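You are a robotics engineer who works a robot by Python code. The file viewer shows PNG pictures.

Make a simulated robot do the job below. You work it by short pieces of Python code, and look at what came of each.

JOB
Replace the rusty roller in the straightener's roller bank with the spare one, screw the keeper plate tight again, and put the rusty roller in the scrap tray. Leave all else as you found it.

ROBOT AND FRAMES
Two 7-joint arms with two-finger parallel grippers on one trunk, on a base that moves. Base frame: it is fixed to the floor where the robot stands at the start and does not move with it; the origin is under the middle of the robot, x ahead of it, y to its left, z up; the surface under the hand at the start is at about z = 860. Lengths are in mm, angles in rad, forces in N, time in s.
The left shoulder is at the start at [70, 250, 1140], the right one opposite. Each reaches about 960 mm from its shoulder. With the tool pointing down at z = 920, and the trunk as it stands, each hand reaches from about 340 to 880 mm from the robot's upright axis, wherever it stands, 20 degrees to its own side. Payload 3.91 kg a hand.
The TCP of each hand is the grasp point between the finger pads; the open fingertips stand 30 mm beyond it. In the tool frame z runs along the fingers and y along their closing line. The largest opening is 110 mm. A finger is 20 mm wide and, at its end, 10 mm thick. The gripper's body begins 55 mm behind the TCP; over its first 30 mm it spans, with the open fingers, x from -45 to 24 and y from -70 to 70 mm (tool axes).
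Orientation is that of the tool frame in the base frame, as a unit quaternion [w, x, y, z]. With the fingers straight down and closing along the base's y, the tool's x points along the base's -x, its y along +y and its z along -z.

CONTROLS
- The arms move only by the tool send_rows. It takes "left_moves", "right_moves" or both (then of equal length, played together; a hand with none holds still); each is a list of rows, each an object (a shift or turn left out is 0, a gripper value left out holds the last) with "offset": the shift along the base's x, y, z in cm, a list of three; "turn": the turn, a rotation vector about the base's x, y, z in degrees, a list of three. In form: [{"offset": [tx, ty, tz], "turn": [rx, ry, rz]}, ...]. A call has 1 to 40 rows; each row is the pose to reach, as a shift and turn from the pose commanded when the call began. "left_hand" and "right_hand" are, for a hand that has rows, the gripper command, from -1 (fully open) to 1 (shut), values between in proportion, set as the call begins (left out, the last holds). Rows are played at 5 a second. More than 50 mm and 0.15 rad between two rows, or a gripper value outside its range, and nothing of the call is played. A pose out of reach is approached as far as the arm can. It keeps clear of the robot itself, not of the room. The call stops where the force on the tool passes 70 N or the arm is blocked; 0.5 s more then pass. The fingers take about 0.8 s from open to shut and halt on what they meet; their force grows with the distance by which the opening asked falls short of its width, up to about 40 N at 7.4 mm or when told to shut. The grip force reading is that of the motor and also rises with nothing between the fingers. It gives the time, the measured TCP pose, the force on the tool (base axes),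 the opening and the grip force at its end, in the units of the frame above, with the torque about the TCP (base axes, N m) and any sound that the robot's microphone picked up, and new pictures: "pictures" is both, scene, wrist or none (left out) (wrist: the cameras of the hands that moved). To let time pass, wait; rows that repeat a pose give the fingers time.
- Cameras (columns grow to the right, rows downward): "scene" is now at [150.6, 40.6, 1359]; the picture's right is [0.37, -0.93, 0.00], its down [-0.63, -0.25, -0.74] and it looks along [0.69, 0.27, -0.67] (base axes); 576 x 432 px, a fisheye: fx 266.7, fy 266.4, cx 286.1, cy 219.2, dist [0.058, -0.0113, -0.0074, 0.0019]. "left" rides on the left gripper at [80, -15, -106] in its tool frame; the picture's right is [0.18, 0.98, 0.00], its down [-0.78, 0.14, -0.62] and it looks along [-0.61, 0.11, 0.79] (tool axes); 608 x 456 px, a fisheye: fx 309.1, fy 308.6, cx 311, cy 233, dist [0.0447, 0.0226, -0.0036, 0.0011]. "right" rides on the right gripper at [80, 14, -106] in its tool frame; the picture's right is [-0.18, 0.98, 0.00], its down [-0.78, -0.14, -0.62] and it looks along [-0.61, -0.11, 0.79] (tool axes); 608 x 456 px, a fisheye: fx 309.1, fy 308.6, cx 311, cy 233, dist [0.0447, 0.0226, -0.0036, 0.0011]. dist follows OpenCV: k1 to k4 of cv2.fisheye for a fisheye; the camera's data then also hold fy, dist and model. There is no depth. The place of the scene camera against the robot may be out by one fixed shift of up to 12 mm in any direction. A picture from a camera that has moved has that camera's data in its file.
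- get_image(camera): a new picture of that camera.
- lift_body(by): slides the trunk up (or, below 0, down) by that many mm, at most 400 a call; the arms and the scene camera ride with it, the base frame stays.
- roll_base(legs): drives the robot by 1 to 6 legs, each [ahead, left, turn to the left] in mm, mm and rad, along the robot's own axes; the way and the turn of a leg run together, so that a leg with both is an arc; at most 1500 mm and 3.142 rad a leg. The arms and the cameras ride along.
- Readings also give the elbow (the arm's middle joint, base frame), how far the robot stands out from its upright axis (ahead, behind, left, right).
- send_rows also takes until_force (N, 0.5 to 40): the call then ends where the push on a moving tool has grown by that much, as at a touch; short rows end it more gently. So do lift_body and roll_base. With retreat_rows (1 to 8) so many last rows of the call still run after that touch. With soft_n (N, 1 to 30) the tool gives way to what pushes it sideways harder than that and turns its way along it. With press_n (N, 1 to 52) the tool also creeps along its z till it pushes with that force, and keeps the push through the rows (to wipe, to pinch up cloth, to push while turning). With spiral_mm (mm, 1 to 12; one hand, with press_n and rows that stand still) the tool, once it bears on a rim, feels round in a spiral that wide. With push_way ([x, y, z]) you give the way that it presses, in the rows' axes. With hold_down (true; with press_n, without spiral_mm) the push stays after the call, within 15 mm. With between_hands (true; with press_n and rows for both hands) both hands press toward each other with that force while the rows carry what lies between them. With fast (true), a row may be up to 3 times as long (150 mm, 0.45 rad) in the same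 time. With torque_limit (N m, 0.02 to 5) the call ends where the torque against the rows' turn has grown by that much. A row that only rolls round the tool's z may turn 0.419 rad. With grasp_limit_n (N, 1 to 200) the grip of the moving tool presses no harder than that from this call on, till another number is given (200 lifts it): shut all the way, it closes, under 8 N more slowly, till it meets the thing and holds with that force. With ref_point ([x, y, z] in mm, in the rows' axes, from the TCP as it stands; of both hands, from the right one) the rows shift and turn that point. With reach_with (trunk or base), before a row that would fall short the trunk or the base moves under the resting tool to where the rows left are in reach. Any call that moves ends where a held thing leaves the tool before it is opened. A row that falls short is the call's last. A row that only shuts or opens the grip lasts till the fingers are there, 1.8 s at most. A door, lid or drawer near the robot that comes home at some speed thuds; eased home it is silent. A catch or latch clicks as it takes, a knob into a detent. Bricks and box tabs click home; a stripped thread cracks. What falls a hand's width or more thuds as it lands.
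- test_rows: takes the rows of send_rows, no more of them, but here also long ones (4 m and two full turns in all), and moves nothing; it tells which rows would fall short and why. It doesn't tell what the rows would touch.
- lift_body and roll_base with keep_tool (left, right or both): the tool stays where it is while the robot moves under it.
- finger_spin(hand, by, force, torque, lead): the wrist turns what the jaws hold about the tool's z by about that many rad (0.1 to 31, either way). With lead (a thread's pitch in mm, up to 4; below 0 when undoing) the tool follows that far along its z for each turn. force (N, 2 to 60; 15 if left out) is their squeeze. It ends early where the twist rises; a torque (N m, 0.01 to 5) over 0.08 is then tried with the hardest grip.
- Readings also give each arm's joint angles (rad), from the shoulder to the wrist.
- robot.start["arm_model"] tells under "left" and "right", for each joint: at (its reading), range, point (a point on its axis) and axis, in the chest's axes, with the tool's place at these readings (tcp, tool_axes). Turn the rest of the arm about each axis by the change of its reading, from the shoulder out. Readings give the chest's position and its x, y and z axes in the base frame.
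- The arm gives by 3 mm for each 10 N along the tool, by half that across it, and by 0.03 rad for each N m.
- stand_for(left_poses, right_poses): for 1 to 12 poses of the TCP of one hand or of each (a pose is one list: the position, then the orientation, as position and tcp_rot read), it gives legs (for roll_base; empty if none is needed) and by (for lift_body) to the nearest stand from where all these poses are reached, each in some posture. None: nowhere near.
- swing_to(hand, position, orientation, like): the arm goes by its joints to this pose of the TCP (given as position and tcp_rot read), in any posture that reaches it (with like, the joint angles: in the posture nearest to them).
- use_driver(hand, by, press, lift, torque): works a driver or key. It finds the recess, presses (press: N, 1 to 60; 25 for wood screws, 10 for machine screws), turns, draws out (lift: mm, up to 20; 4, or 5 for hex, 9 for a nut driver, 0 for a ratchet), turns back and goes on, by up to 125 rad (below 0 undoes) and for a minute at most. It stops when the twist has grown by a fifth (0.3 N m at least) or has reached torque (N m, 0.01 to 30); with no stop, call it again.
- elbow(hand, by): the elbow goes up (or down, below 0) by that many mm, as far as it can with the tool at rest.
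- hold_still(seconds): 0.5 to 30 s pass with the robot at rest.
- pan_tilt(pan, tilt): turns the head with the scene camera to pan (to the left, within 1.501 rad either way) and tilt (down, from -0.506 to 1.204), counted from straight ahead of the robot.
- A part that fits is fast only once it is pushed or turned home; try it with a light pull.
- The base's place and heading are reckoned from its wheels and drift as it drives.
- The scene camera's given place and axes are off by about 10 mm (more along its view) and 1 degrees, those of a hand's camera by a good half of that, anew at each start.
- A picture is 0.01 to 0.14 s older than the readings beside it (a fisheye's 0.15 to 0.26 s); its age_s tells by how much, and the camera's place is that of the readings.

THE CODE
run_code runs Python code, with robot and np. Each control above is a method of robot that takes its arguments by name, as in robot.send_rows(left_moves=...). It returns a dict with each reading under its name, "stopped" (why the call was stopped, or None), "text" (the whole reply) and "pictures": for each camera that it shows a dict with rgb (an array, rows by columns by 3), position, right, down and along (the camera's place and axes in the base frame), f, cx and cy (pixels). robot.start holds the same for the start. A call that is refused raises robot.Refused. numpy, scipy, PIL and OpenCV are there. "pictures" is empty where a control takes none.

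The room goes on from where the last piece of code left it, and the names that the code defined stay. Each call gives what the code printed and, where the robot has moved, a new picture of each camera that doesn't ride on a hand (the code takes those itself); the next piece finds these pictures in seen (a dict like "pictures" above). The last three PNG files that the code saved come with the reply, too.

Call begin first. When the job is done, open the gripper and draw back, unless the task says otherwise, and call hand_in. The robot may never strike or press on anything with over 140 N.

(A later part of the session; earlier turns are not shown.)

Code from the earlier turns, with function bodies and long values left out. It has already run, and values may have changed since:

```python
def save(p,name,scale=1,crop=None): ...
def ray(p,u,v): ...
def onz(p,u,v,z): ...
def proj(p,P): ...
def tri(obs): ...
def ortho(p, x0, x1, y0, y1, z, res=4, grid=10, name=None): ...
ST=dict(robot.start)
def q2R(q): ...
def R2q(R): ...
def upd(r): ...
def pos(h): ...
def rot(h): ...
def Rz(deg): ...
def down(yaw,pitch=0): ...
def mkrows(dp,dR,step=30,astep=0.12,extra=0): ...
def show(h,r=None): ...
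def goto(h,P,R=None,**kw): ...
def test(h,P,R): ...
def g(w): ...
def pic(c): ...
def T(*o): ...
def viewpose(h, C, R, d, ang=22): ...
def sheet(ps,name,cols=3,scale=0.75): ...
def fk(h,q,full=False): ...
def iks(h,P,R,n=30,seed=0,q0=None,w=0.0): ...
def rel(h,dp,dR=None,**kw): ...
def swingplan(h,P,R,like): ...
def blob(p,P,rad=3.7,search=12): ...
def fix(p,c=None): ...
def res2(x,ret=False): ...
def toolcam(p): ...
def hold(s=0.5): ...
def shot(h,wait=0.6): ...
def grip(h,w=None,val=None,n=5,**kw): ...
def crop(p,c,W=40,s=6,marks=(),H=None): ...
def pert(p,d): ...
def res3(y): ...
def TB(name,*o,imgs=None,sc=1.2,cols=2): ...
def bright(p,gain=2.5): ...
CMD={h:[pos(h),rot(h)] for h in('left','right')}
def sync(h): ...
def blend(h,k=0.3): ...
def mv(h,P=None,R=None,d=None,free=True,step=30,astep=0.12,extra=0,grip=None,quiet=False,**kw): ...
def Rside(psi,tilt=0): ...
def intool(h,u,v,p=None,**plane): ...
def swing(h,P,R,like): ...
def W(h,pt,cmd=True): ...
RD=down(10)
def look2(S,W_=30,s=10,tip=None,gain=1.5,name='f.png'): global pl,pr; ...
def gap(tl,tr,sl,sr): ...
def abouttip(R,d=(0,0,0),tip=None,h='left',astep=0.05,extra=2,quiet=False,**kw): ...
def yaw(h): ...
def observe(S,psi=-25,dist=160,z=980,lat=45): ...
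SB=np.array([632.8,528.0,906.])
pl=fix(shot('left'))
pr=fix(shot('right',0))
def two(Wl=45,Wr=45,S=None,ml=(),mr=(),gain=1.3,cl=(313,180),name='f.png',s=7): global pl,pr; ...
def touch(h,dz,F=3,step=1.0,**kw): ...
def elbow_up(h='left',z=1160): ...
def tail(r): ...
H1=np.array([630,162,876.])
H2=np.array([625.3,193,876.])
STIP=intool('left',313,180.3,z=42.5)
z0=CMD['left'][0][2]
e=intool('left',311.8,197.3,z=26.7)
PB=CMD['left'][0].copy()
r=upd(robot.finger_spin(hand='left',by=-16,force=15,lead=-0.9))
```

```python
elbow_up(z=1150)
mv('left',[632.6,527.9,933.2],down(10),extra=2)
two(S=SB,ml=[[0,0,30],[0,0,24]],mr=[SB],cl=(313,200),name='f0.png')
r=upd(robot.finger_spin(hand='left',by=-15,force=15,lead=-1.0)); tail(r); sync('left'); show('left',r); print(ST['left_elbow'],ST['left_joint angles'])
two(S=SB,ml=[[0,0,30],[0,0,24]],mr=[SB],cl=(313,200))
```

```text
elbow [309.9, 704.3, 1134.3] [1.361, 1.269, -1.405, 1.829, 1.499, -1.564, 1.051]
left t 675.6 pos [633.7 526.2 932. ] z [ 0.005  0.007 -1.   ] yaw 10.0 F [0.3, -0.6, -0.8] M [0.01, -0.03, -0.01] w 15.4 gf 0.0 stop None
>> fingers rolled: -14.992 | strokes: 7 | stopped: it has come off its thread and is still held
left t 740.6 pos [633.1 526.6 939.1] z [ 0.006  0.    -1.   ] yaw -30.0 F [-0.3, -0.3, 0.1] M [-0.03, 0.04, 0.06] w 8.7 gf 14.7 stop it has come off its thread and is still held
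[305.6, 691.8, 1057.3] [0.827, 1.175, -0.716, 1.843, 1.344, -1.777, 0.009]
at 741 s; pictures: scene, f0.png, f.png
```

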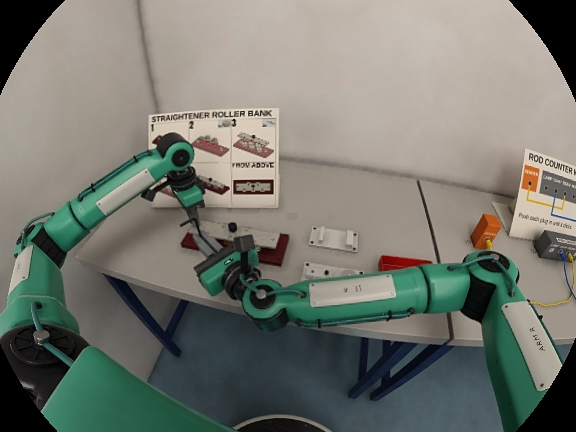

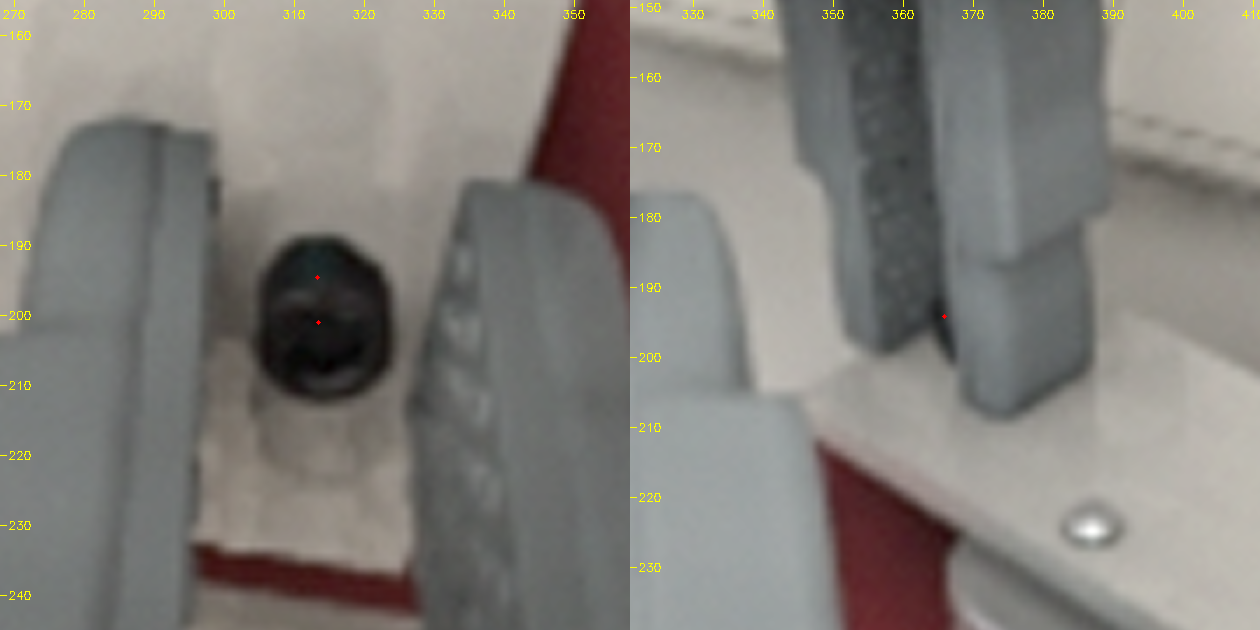

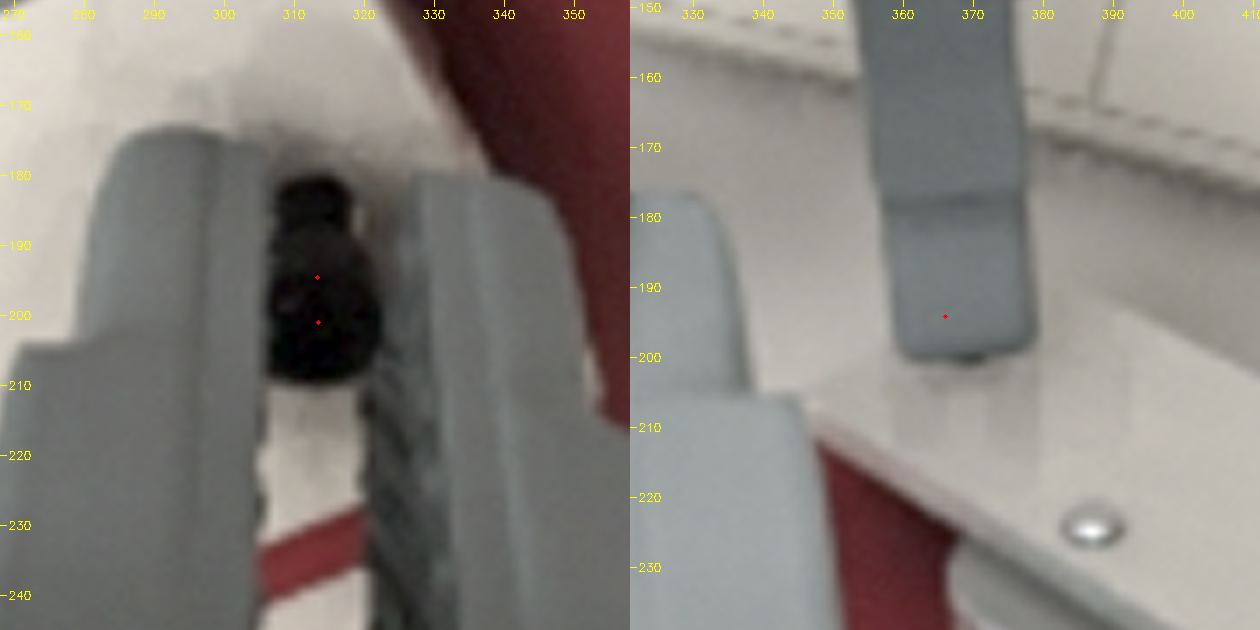

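```python
mv('left',d=[0,0,12],step=1.5,until_force=6,free=False)
mv('left',d=[0,0,15],step=5)
two(S=pos('left')-[0,0,30],ml=[[0,0,30],[0,0,24]],mr=[],cl=(313,190),Wl=35,s=9,name='f0.png')
mv('left',d=[0,0,35]); elbow_up(z=1150)
observe(H2,z=1000,dist=150); observe(H2,z=960,dist=150)
STIP=np.array([0.3,-0.2,40.5])
mv('left',[H2[0],H2[1],1000],RD)
mv('left',H2+[0.3,1.2,10]-RD.apply(STIP),RD,step=12)
two(S=H2,ml=[STIP,STIP+[0,0,9]],mr=[H2,W('left',STIP)],cl=(313,180),Wl=30,s=10)
```

```text
left t 743.2 pos [630.9 526.9 952.3] z [ 0.006  0.    -1.   ] yaw -30.0 F [-0.4, 0.0, -0.3] M [0.01, -0.02, -0.03] w 8.7 gf 14.3 stop None
left t 744.2 pos [631.5 527.3 967.1] z [ 0.006  0.    -1.   ] yaw -30.0 F [0.0, -0.1, 0.2] M [-0.05, 0.03, -0.03] w 8.7 gf 14.9 stop None
left t 745.5 pos [ 633.4  529.6 1002.4] z [ 0.006  0.    -1.   ] yaw -30.0 F [0.1, -0.5, 0.5] M [-0.02, 0.01, 0.0] w 8.7 gf 14.8 stop None
elbow [310.3, 706.9, 1150.3] [1.401, 1.276, -1.295, 1.843, 1.546, -1.688, 0.042]
right t 749.6 pos [ 517.5   73.8 1001.5] z [ 0.425  0.905 -0.003] yaw -84.1 F [0.3, 0.0, -1.2] M [0.0, -0.01, 0.01] w 4.2 gf 40.1 stop None
right t 750.4 pos [518.3  75.7 959.3] z [ 0.424  0.905 -0.002] yaw -57.6 F [1.0, -0.2, -0.2] M [0.0, -0.02, -0.02] w 4.2 gf 39.9 stop None
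left t 753.9 pos [ 625.6  193.5 1000.4] z [ 0.002 -0.002 -1.   ] yaw 10.0 F [0.7, -0.1, -1.0] M [0.0, 0.0, 0.0] w 8.7 gf 15.1 stop None
left t 755.7 pos [626.5 193.9 927.8] z [ 0.004 -0.002 -1.   ] yaw 10.0 F [-0.4, 0.4, -0.1] M [0.02, -0.02, 0.02] w 8.7 gf 14.7 stop None
at 756 s; pictures: scene, f0.png, f.png
```

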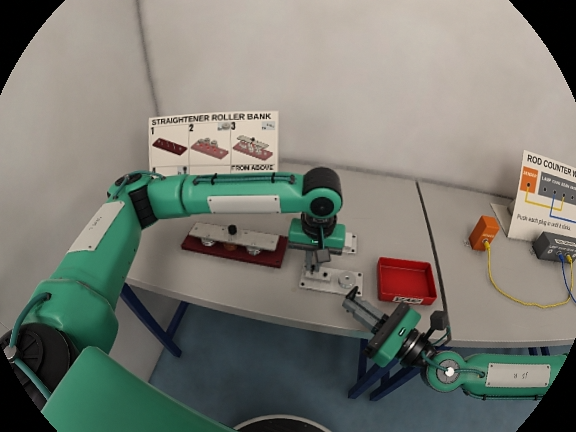

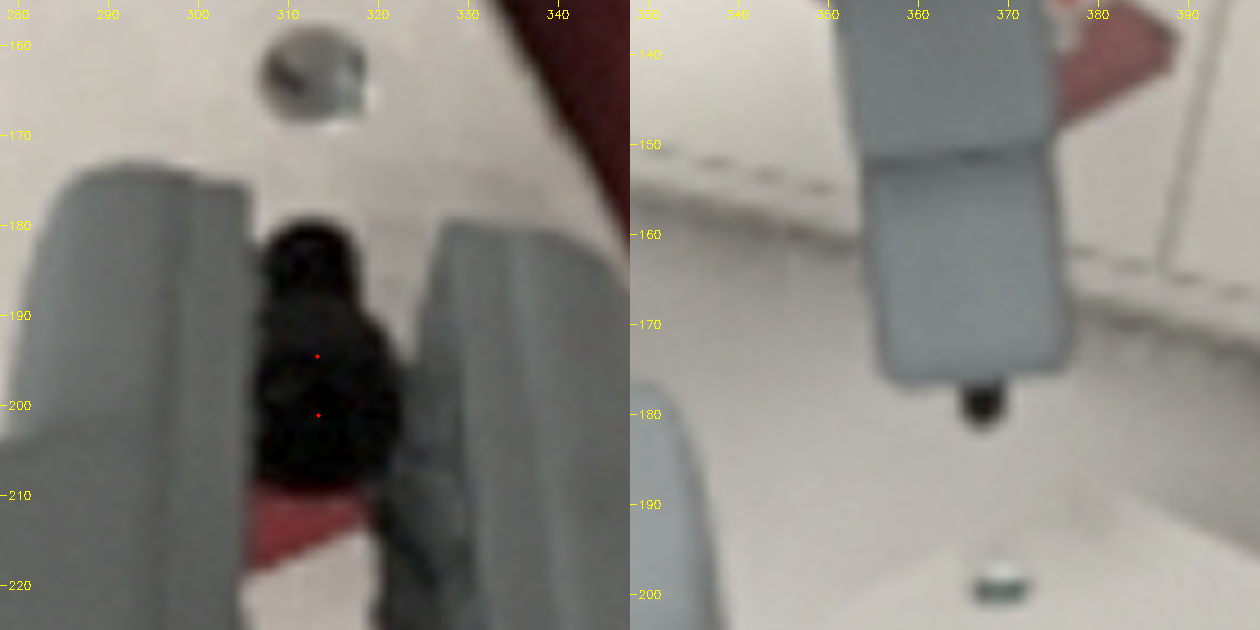

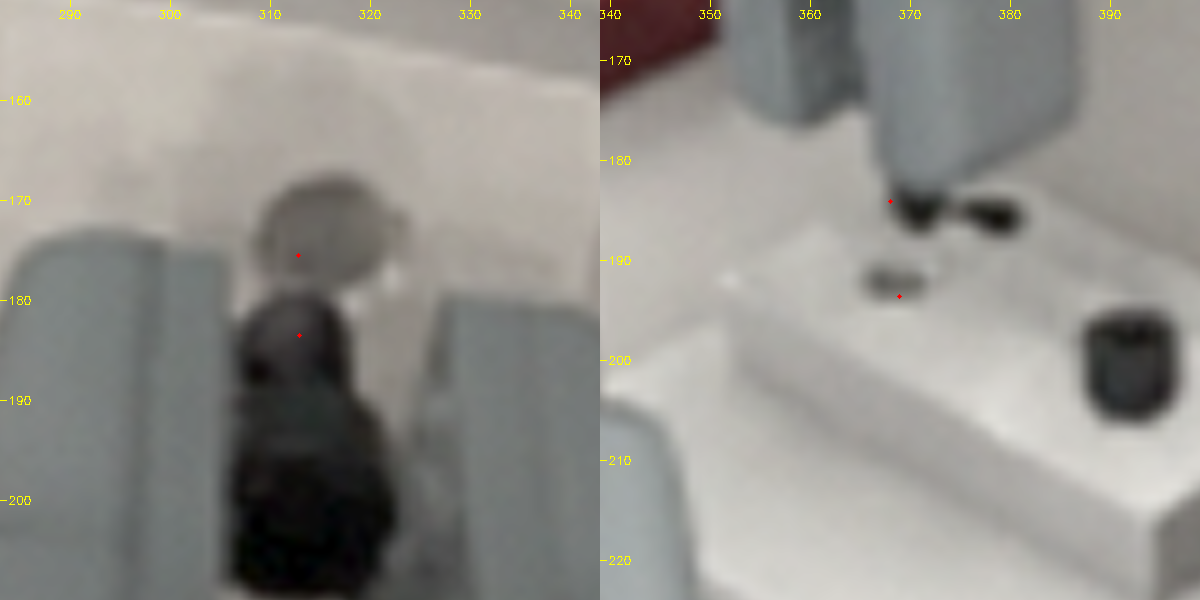

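```python
d=gap((312.5,183.7),(371,185.3),(315.5,173.5),(368.5,192))
mv('left',d=[d[0],d[1],d[2]+2],extra=2)
two(S=H2,ml=[STIP,STIP+[0,0,2]],mr=[],cl=(313,180),Wl=30,s=10)
```

```text
tip [628.8 194.  883.7] [array([-0.3,  0.5]), array([-0.3,  0.2])] target [625.7 194.6 876.8] [array([-0.2,  0.3]), array([-0.2,  0.1])] diff [-3.07  0.65 -6.85]
left t 757.0 pos [623.6 194.4 921.8] z [ 0.004 -0.002 -1.   ] yaw 10.0 F [0.1, -0.2, 0.7] M [-0.03, 0.0, 0.02] w 8.7 gf 14.8 stop None
at 758 s; pictures: scene, f.png
```

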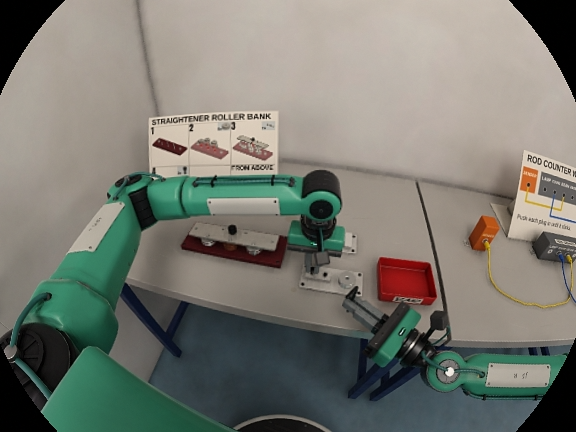

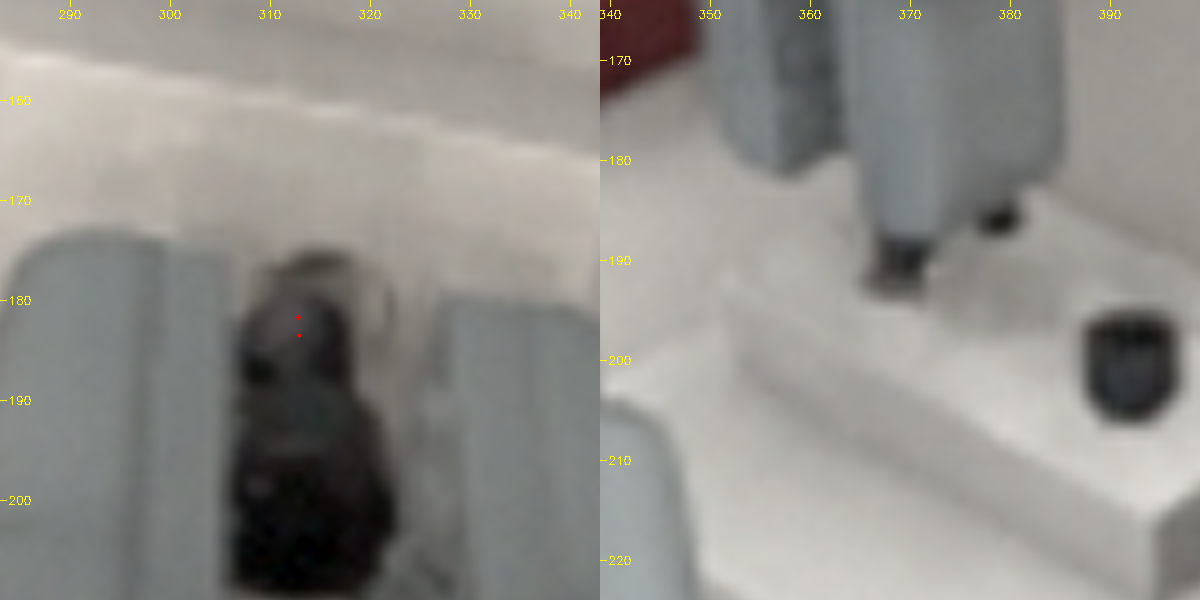

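```python
mv('left',d=RD.apply([0.5,1.3,0]),extra=2)
z0=CMD['left'][0][2]
r=touch('left',13,F=3)
print('went',z0-pos('left')[2])
two(S=H2,ml=[STIP],mr=[],cl=(313,180),Wl=30,s=10)
```

```text
left t 758.3 pos [623.1 195.4 922. ] z [ 0.004 -0.002 -1.   ] yaw 10.0 F [0.7, 0.5, 0.0] M [-0.01, 0.01, 0.0] w 8.7 gf 14.7 stop None
left t 761.6 pos [622.6 196.  910.7] z [ 0.004 -0.004 -1.   ] yaw 10.0 F [0.8, -1.4, -0.2] M [-0.04, -0.03, 0.04] w 8.7 gf 14.9 stop stopped in row 13 (left hand): the force on the tool changed by as much as was asked; the commanded pose now lies on the row's line, as far along as the tool got
went 11.277012053426233
at 762 s; pictures: scene, f.png
```

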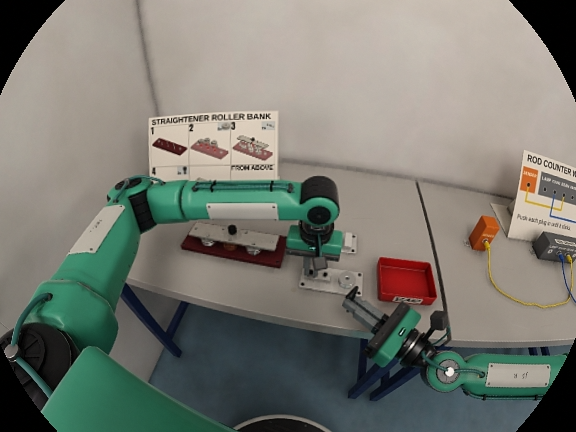

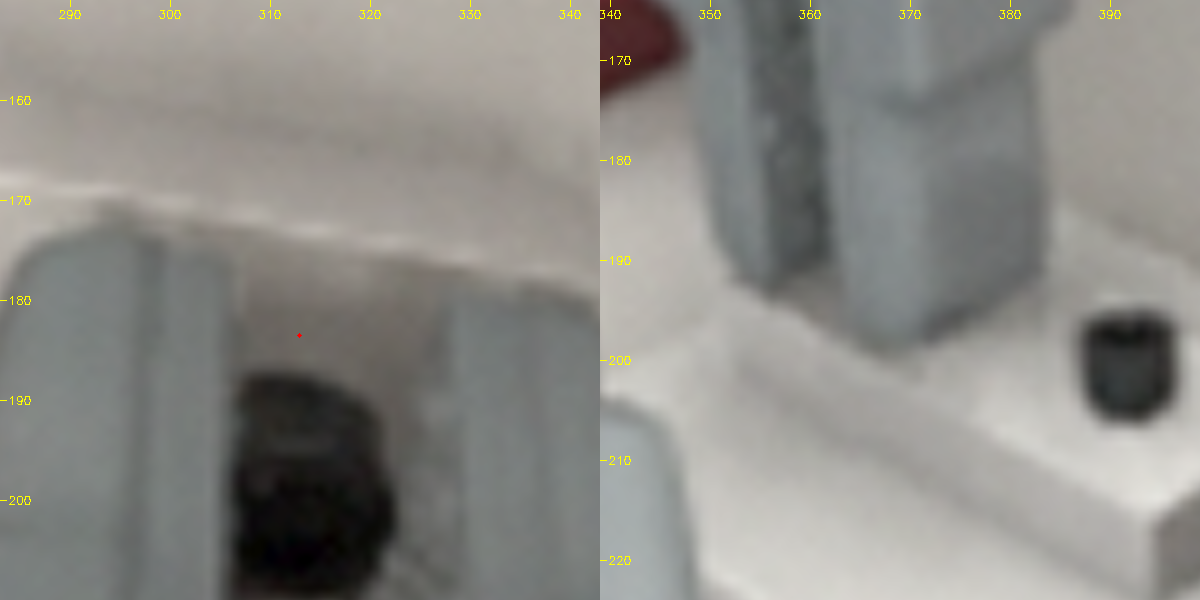

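```python
PARK2=pos('left').copy()
grip('left',20,n=4)
mv('left',d=[0,0,20],step=5); mv('left',d=[0,0,60],grip=g(50))
park=fix(shot('left'))
RK=down(8.6)
mv('left',[690,430,1000],RK); k1=fix(shot('left'))
mv('left',[655,422,965],RK); k2=fix(shot('left'))
observe([655,422,900],z=975,dist=170)
k3=fix(shot('right'))
sheet([crop(park,proj(park,[628,178,880]),60,4),crop(bright(k1,1.3),proj(k1,[655,422,910]),60,4),crop(bright(k2,1.3),proj(k2,[655,422,910]),60,4),crop(bright(k3,1.3),proj(k3,[655,422,910]),60,4)],'f.png',2,1)
```

```text
left t 763.1 pos [621.6 194.9 909.5] z [-0.001  0.006 -1.   ] yaw 10.0 F [-0.3, -0.3, 0.6] M [-0.01, 0.04, 0.0] w 19.9 gf 0.1 stop None
left t 764.2 pos [622.8 195.1 930. ] z [-0.001  0.006 -1.   ] yaw 10.0 F [0.4, 0.6, 0.5] M [-0.01, -0.04, 0.01] w 19.9 gf 0.1 stop None
left t 765.0 pos [622.3 195.  988.4] z [-0.003  0.006 -1.   ] yaw 10.0 F [-0.7, 0.9, 0.7] M [-0.03, 0.01, 0.0] w 49.6 gf 0.1 stop None
left t 768.6 pos [688.5 431.7 999.4] z [-0.006  0.002 -1.   ] yaw 9.1 F [-0.1, 0.5, 0.4] M [0.0, 0.0, 0.0] w 49.6 gf 0.1 stop None
left t 770.0 pos [655.2 422.4 964.7] z [-0.006  0.002 -1.   ] yaw 9.1 F [0.0, -0.4, -0.3] M [-0.04, 0.01, 0.02] w 49.6 gf 0.1 stop None
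right t 772.7 pos [541.1 285.8 973.8] z [ 0.425  0.905 -0.003] yaw -84.1 F [-1.3, -0.3, 1.3] M [-0.01, -0.03, 0.01] w 4.2 gf 40.3 stop None
at 773 s; pictures: scene, f.png
```

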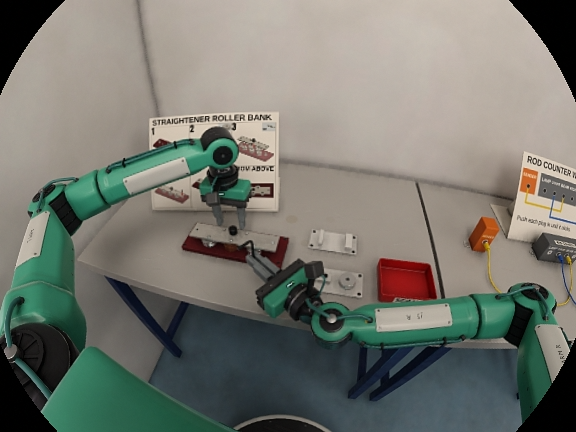

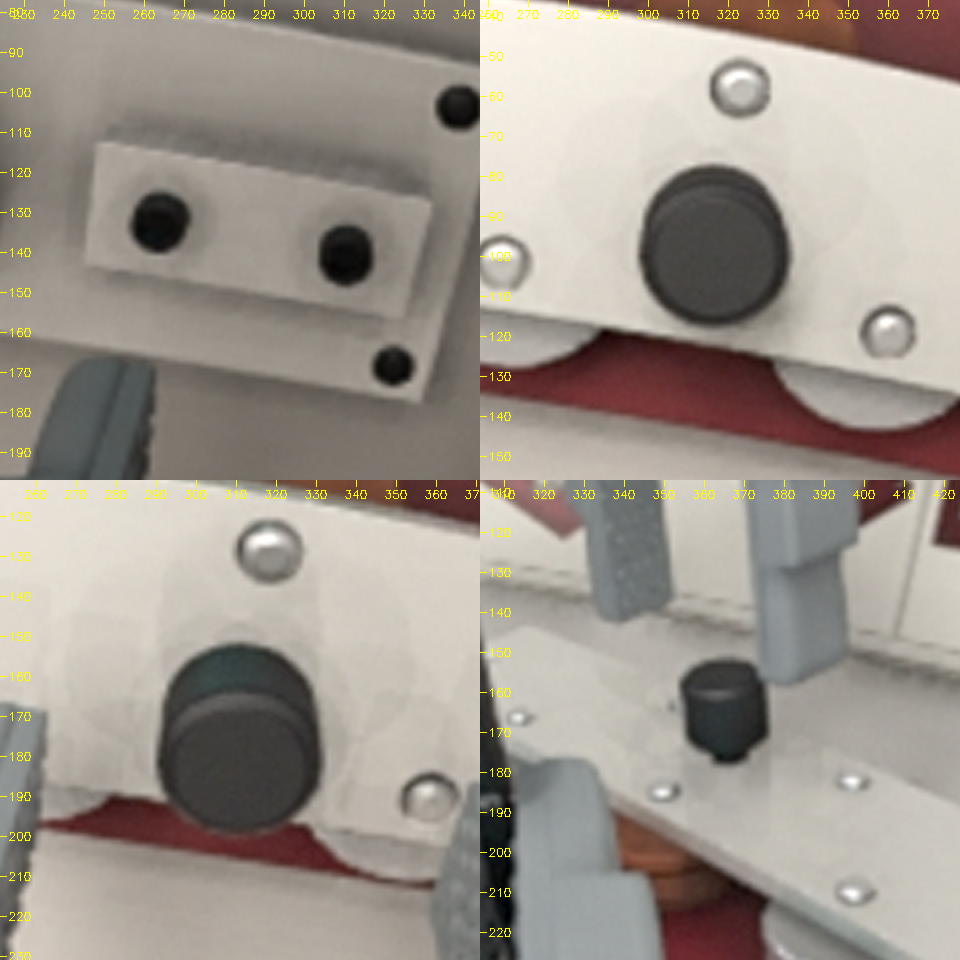

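```python
KN,e=tri([(k1,316.7,99.2),(k2,310.8,181.3),(k3,364.8,156)]); print(KN,e)
KN2,e=tri([(k1,316.7,99.2),(k2,310.8,181.3)]); print(KN2,e)
print(tri([(k1,323,58),(k2,318.5,128.7),(k3,349.8,184.8)]))
e=intool('left',310.8,181.3,z=pos('left')[2]-KN[2]); print(e)
mv('left',d=RK.apply([e[0],e[1],0]),grip=g(34))
mv('left',d=[0,0,935-CMD['left'][0][2]],step=4,until_force=4)
two(S=KN,ml=[[0,0,935-KN[2]]],mr=[KN],cl=(313,200),Wl=60,s=5)
```

```text
[655.2947595  421.07700731 922.25673769] [array([-0.1,  1.7]), array([-1.7, -0.2]), array([-1.3,  0.3])]
[653.45343926 420.87847704 925.7277189 ] [array([0.9, 0.1]), array([-0.9, -0.1])]
(array([633.68631009, 418.17267263, 898.99074779]), [array([0.4, 1.3]), array([-1.4, -0.7]), array([-0.6,  0. ])])
[ 0.35250521 -1.28787774 42.44326231]
left t 774.5 pos [655.8 422.1 964.5] z [-0.004 -0.    -1.   ] yaw 9.1 F [0.9, 0.7, 0.0] M [0.03, 0.02, 0.01] w 33.7 gf 0.0 stop None
left t 776.4 pos [654.5 420.9 935.9] z [-0.004 -0.    -1.   ] yaw 9.1 F [-0.7, -0.1, 0.9] M [-0.01, 0.01, 0.07] w 33.7 gf 0.2 stop None
at 777 s; pictures: scene, f.png
```

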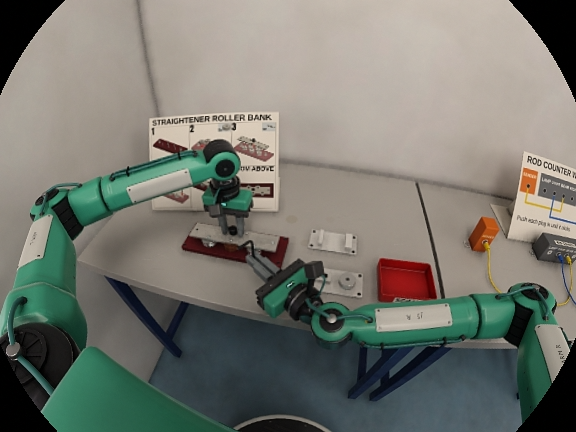

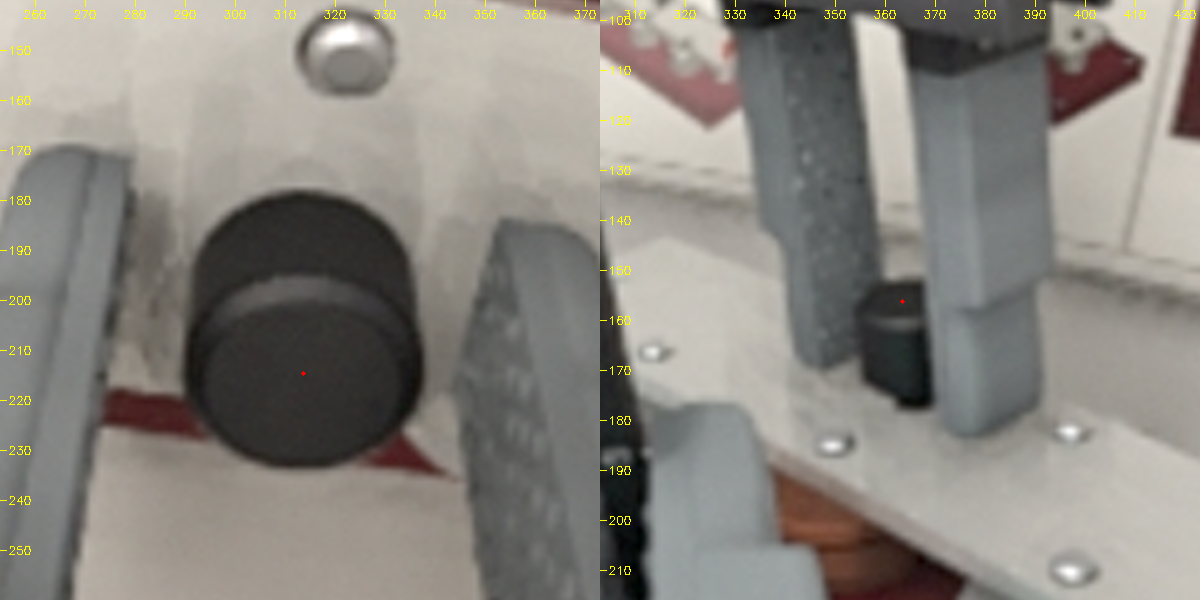

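```python
mv('left',d=[0.3,0,-1.5],grip=g(24),extra=2)
grip('left',val=1.0,n=6,grasp_limit_n=200)
REF_L=fix(shot('left')); REF_R=fix(shot('right',0)); PLATE0=[pos('left').copy(),rot('left'),CMD['left'][0].copy(),CMD['left'][1]]; RREF=[CMD['right'][0].copy(),CMD['right'][1]]
for k in range(4):
    r=mv('left',d=[0,0,2.5],step=1.25,extra=2,free=False)
    if ST['left_ft_force'][2]<-15: break
up_l=fix(shot('left')); up_r=fix(shot('right',0))
sheet([crop(REF_L,(310,170),200,2,H=110),crop(up_l,(310,170),200,2,H=110),crop(REF_R,(360,170),100,4,H=55),crop(up_r,(360,170),100,4,H=55)],'f.png',2,1)
```

```text
left t 778.0 pos [653.3 420.9 932.6] z [-0.002 -0.002 -1.   ] yaw 8.6 F [0.1, 0.1, -0.3] M [-0.01, -0.01, -0.01] w 24.0 gf 0.0 stop None
left t 779.6 pos [653.  420.6 932.6] z [-0.002 -0.002 -1.   ] yaw 8.6 F [0.6, 2.5, 1.1] M [0.04, -0.04, -0.01] w 20.4 gf 39.5 stop None
left t 781.1 pos [653.8 422.5 934.3] z [-0.002 -0.    -1.   ] yaw 8.6 F [-1.6, 0.6, -1.1] M [0.03, 0.01, -0.02] w 20.4 gf 39.8 stop None
left t 782.0 pos [655.3 420.8 937.3] z [-0.002 -0.    -1.   ] yaw 8.6 F [-2.2, 1.7, -1.9] M [0.05, 0.08, -0.01] w 20.4 gf 40.2 stop None
left t 782.9 pos [655.2 421.7 941.7] z [-0.002 -0.002 -1.   ] yaw 8.6 F [-0.2, 0.3, -1.6] M [0.01, -0.04, 0.0] w 20.4 gf 39.7 stop None
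left t 783.8 pos [654.2 420.3 944. ] z [-0.002 -0.002 -1.   ] yaw 8.6 F [0.3, 0.1, -1.4] M [0.0, -0.03, -0.01] w 20.4 gf 40.2 stop None
at 784 s; pictures: scene, f.png
```

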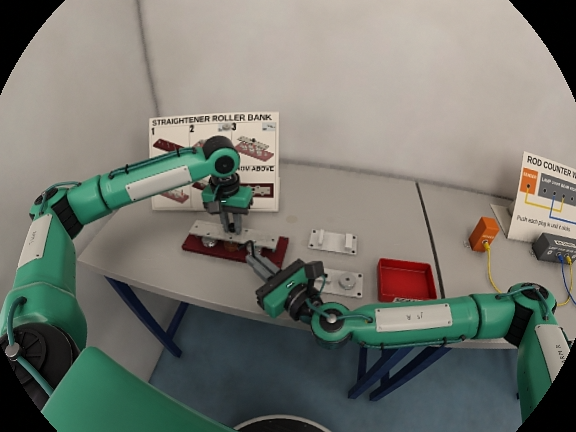

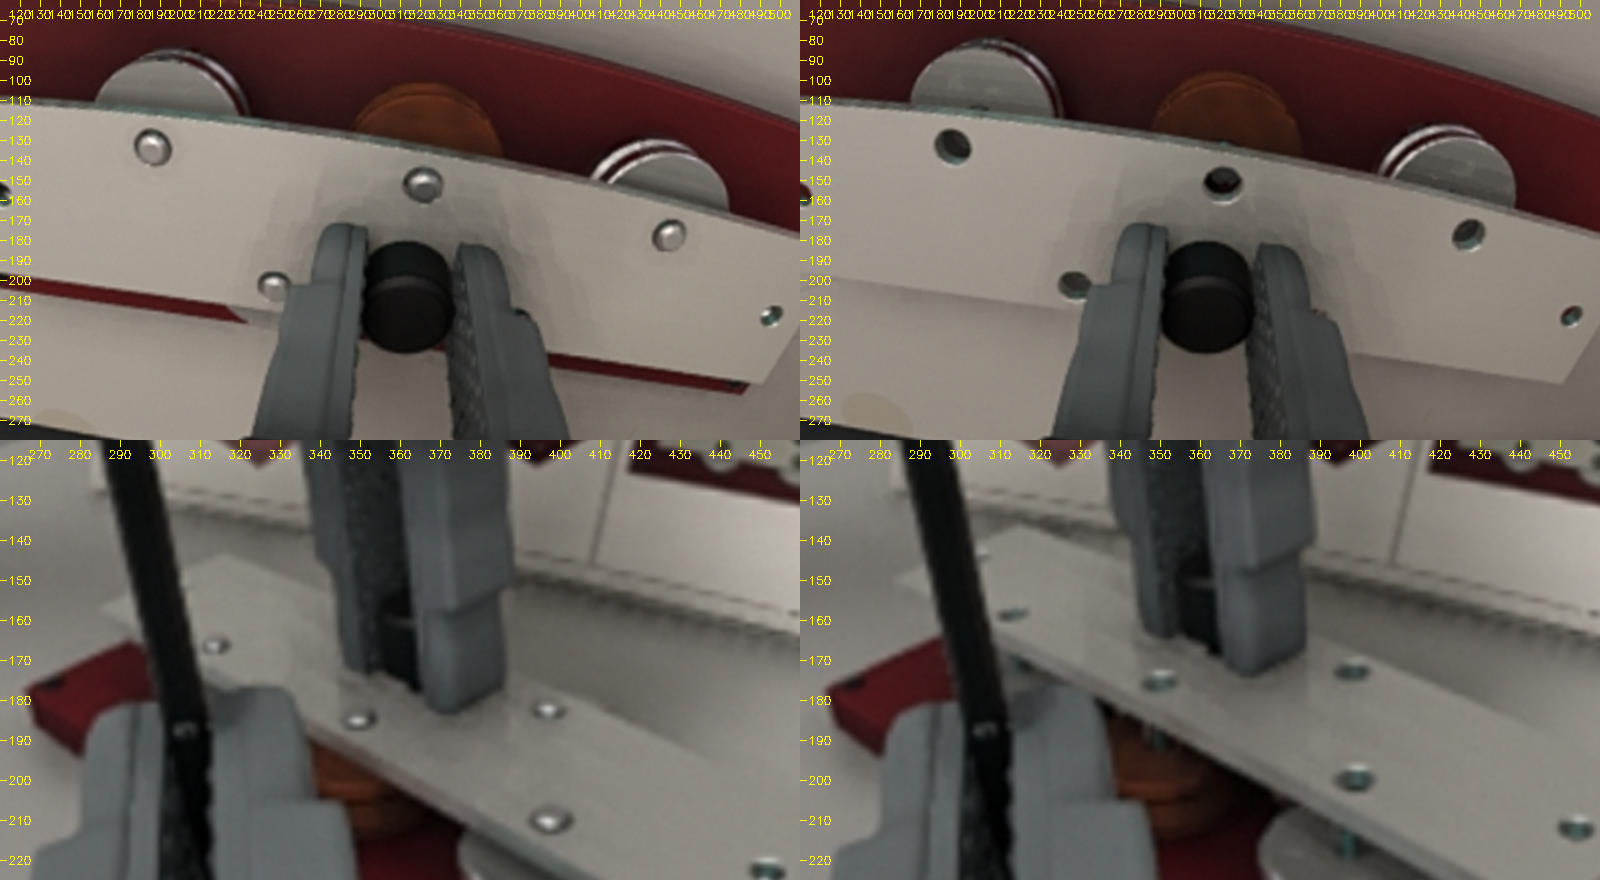

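```python
UP10=(up_l,up_r)
mv('left',d=[0,0,10],step=5); UP20=(fix(shot('left')),fix(shot('right',0)))
mv('right',[500,110,985])
mv('left',d=[0,0,10],step=5)
mv('left',[546,405,962],step=20)
p=fix(shot('left')); save(p,'l.png',2)
mv('left',[546,405,908],step=10,until_force=5)
r=touch('left',16,F=4)
```

```text
left t 785.1 pos [653.3 420.5 954.3] z [ 0.    -0.004 -1.   ] yaw 8.6 F [1.0, -0.6, -2.0] M [-0.03, -0.03, -0.01] w 20.4 gf 40.1 stop None
right t 787.6 pos [498.1 108.9 985.1] z [ 0.424  0.906 -0.003] yaw -76.0 F [-1.4, -0.2, 0.4] M [0.0, -0.03, -0.01] w 4.2 gf 39.6 stop None
left t 788.4 pos [654.3 420.  963.8] z [-0.002 -0.002 -1.   ] yaw 8.6 F [-0.6, -0.4, -1.7] M [-0.03, -0.02, -0.01] w 20.4 gf 39.7 stop None
left t 790.2 pos [547.1 405.3 962.5] z [-0.002 -0.002 -1.   ] yaw 8.6 F [0.1, 0.3, -1.3] M [0.0, -0.03, -0.01] w 20.4 gf 40.1 stop None
left t 793.4 pos [546.4 406.1 908.1] z [-0.002 -0.002 -1.   ] yaw 8.6 F [-0.4, -0.4, -2.5] M [0.0, -0.02, 0.0] w 20.4 gf 39.8 stop None
left t 796.6 pos [545.1 403.8 898.8] z [-0.002 -0.002 -1.   ] yaw 8.6 F [0.7, 0.0, -2.6] M [0.0, 0.01, -0.02] w 20.4 gf 40.0 stop stopped in row 14 (left hand): the force on the tool changed by as much as was asked; the commanded pose now lies on the row's line, as far along as the tool got
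at 797 s; pictures: scene, l.png
```

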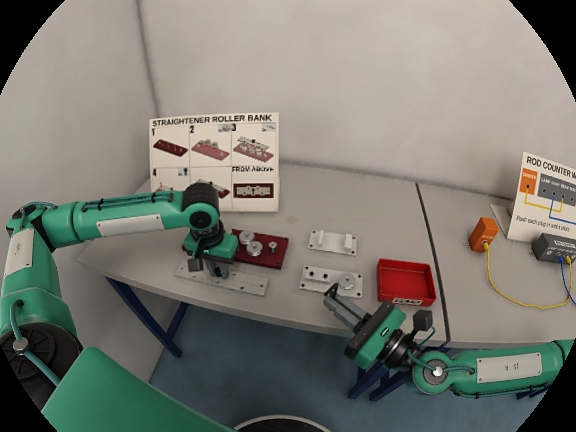

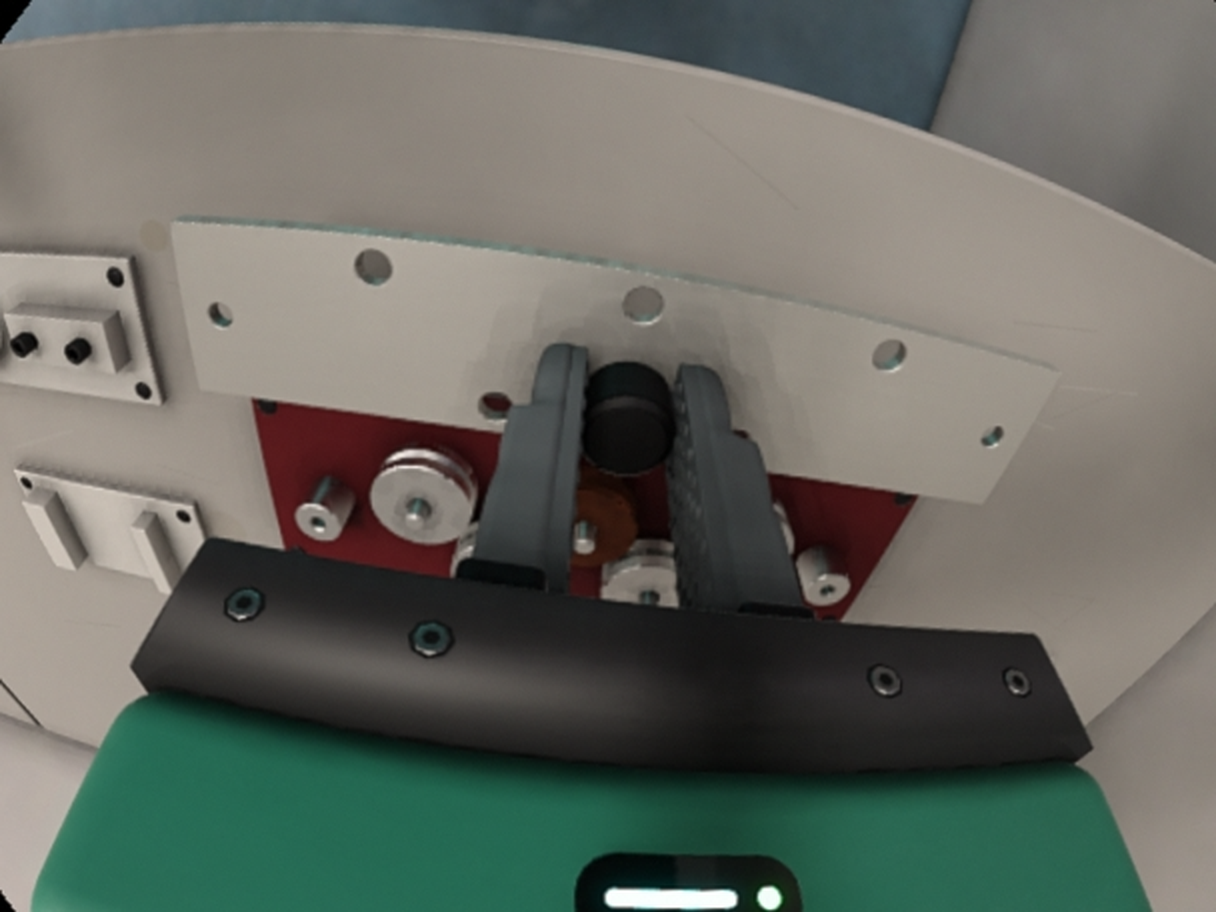

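```python
mv('left',d=[0,0,-0.8],extra=3,free=False)
PLATE1=[pos('left').copy(),CMD['left'][0].copy()]
grip('left',36,n=5)
mv('left',d=[0,0,30],step=8); mv('left',d=[0,0,50],grip=g(110))
ob=[]
for P,R in [([690,432,1000],RK),([640,420,985],RK),([660,400,990],down(-50)),([640,450,990],down(70))]:
    mv('left',P,R,quiet=True); ob.append(fix(shot('left')))
ortho(ob[0],580,720,290,560,891,res=4.5,grid=10,name='o1.png')
sheet([crop(bright(p,1.2),proj(p,[640,420,890]),110,3,H=75) for p in ob],'f.png',2,1)
```

```text
left t 797.5 pos [545.1 404.3 898.5] z [-0.002 -0.002 -1.   ] yaw 8.6 F [-0.5, -0.5, -0.9] M [-0.11, -0.02, -0.01] w 20.4 gf 40.4 stop None
left t 798.9 pos [547.  404.6 897.8] z [-0.002 -0.002 -1.   ] yaw 8.6 F [0.4, -0.1, 0.1] M [0.0, -0.04, 0.01] w 35.7 gf 0.1 stop None
left t 800.1 pos [545.2 404.5 926.7] z [-0.002 -0.002 -1.   ] yaw 8.6 F [-0.1, -0.5, -0.3] M [0.02, -0.01, 0.0] w 35.7 gf 0.1 stop None
left t 801.0 pos [545.2 404.1 977.5] z [ 0.006 -0.004 -1.   ] yaw 8.6 F [0.5, 0.2, 0.0] M [-0.02, -0.03, -0.03] w 110.2 gf 0.1 stop None
at 812 s; pictures: scene, o1.png, f.png
```

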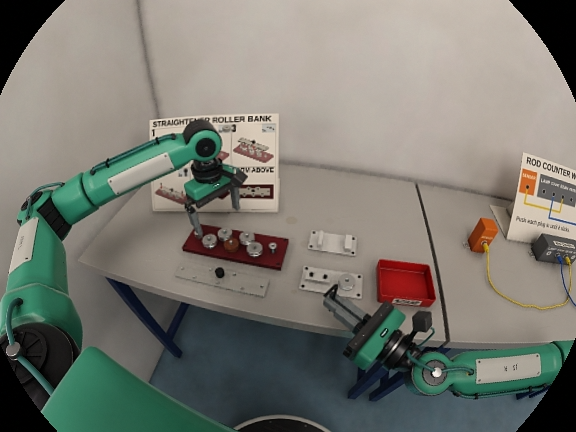

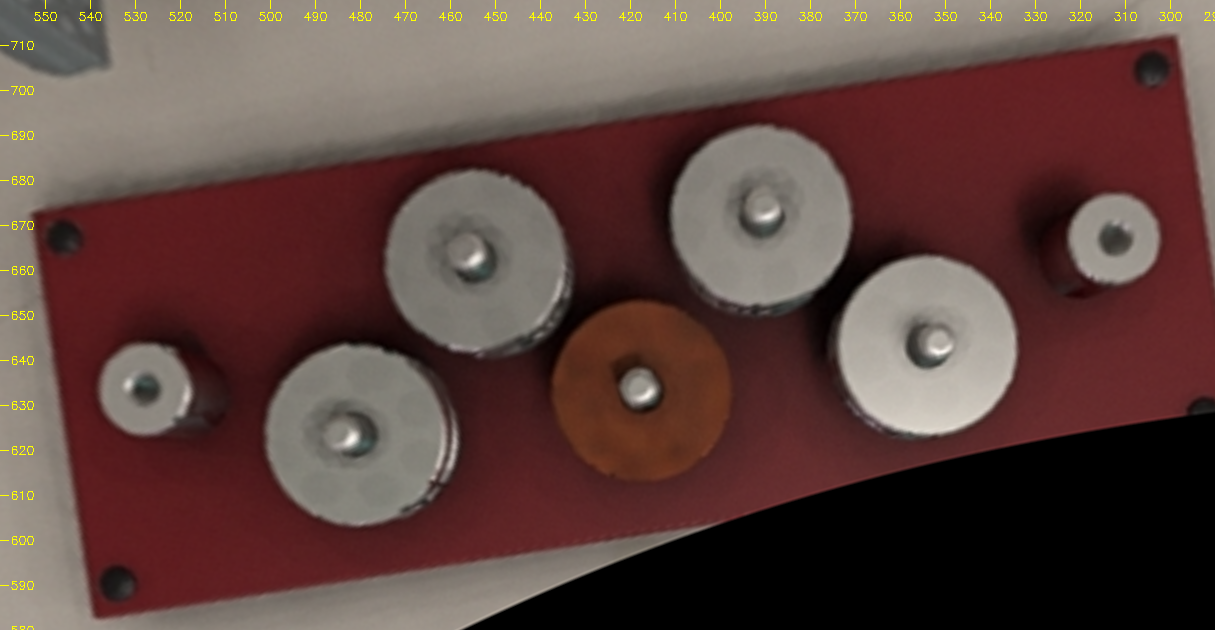

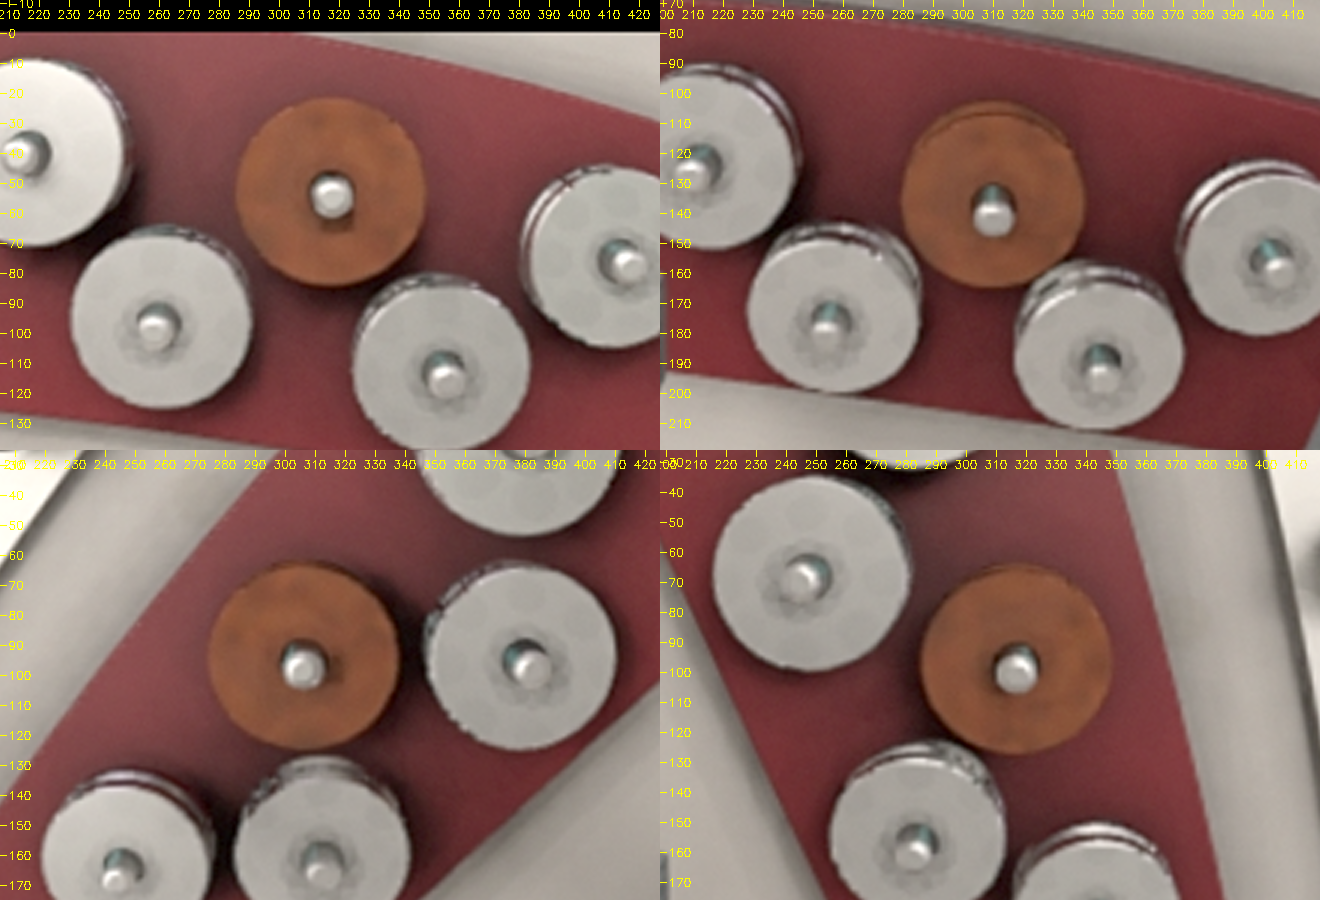

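```python
RC,e=tri([(ob[0],315.3,53),(ob[1],310,136),(ob[2],306.3,94.3),(ob[3],317.7,96.5)]); print(RC,e)
PT,e=tri([(ob[0],315.7,54.7),(ob[1],311.3,141.5),(ob[2],306,98),(ob[3],317.3,100.5)]); print(PT,e)
RX=np.array([0.989,0.1495,0])
mv('left',[RC[0]-2,RC[1]-0.3,945],RK,grip=g(47))
observe([633,418,890],z=975,dist=160)
two(S=RC,ml=[[-2,0,945-RC[2]],[-2,0,945-PT[2]]],mr=[RC],cl=(313,180),Wl=75,s=4)
```

```text
[633.45984128 417.79982448 891.61350213] [array([2.4, 0.9]), array([-1.2, -0.9]), array([-0.3,  1.1]), array([ 0.3, -0.2])]
[633.55482722 418.03884363 901.43549419] [array([2.7, 1.1]), array([-2.2, -0.7]), array([0.2, 0.8]), array([ 0.9, -0.3])]
left t 814.0 pos [631.2 416.6 944.6] z [-0.     0.004 -1.   ] yaw 8.7 F [0.0, 0.3, -0.2] M [-0.03, -0.03, 0.0] w 46.9 gf 0.2 stop None
right t 816.0 pos [523.3 292.2 975.1] z [ 0.423  0.906 -0.003] yaw -84.1 F [-0.5, 0.3, 0.1] M [-0.01, -0.01, -0.01] w 4.2 gf 40.1 stop None
at 817 s; pictures: scene, f.png
```

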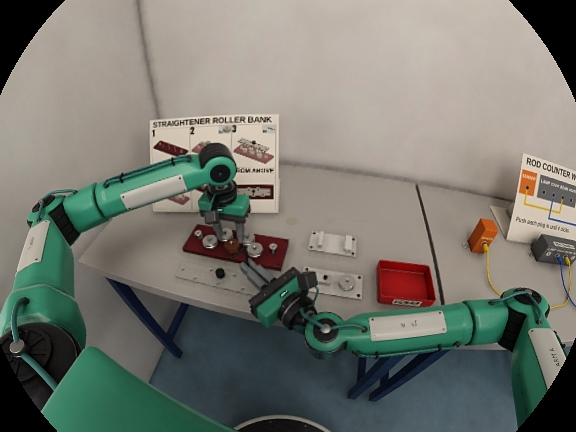

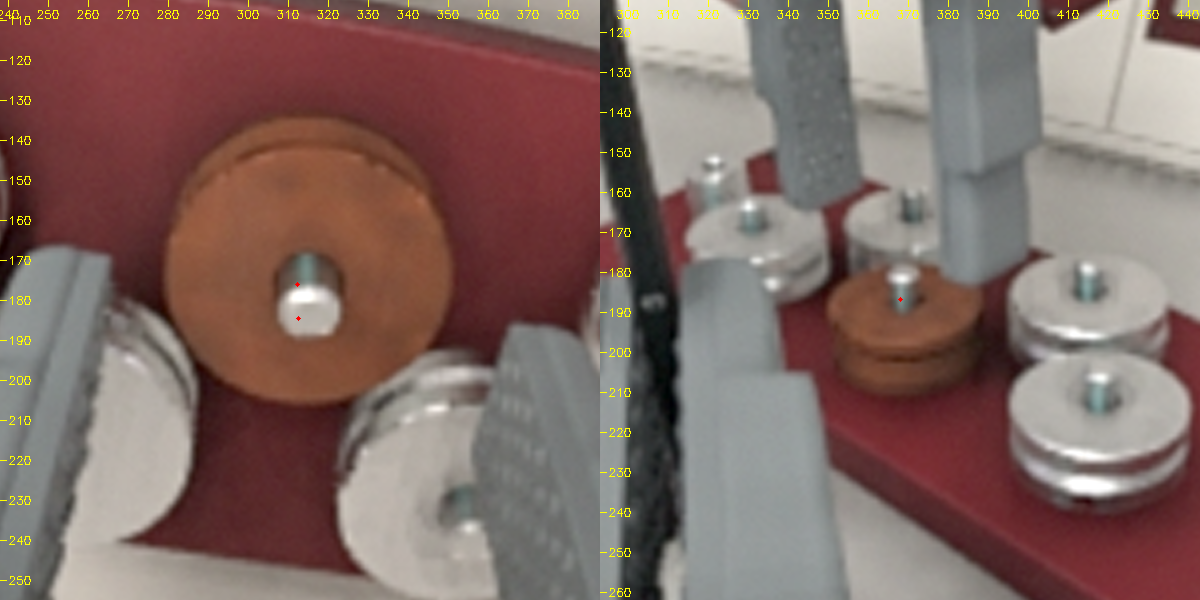

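```python
mv('left',d=RK.apply([0,1.3,0]))
r=mv('left',d=[0,0,908-CMD['left'][0][2]],step=4,until_force=4)
if not r['stopped']:
    two(S=RC,ml=[[-2,0,908-RC[2]],[-2,0,908-PT[2]]],mr=[RC],cl=(313,200),Wl=75,s=4,name='f0.png')
    grip('left',42,n=3); grip('left',val=1.0,n=6,grasp_limit_n=25)
    ROLL0=[pos('left').copy(),CMD['left'][0].copy()]
    two(S=RC,ml=[[-2,0,908-RC[2]],[-2,0,908-PT[2]]],mr=[RC],cl=(313,200),Wl=75,s=4); RREF_L,RREF_R=pl,pr
```

```text
left t 817.3 pos [632.7 417.9 945.4] z [-0.002  0.002 -1.   ] yaw 8.8 F [0.2, 0.0, 0.7] M [-0.03, -0.01, 0.03] w 46.9 gf 0.1 stop None
left t 819.6 pos [631.7 417.8 907.2] z [-0.002  0.002 -1.   ] yaw 8.8 F [-1.2, 0.6, -1.1] M [0.01, 0.0, 0.02] w 46.9 gf 0.1 stop None
left t 821.2 pos [630.1 419.1 908.1] z [-0.002  0.002 -1.   ] yaw 8.8 F [-0.3, -0.4, 0.1] M [0.01, -0.01, -0.01] w 42.2 gf 0.1 stop None
left t 822.8 pos [630.3 418.9 908.3] z [-0.002 -0.002 -1.   ] yaw 8.8 F [-0.6, -1.7, 0.1] M [-0.03, 0.0, 0.0] w 39.0 gf 23.1 stop None
at 823 s; pictures: scene, f0.png, f.png
```

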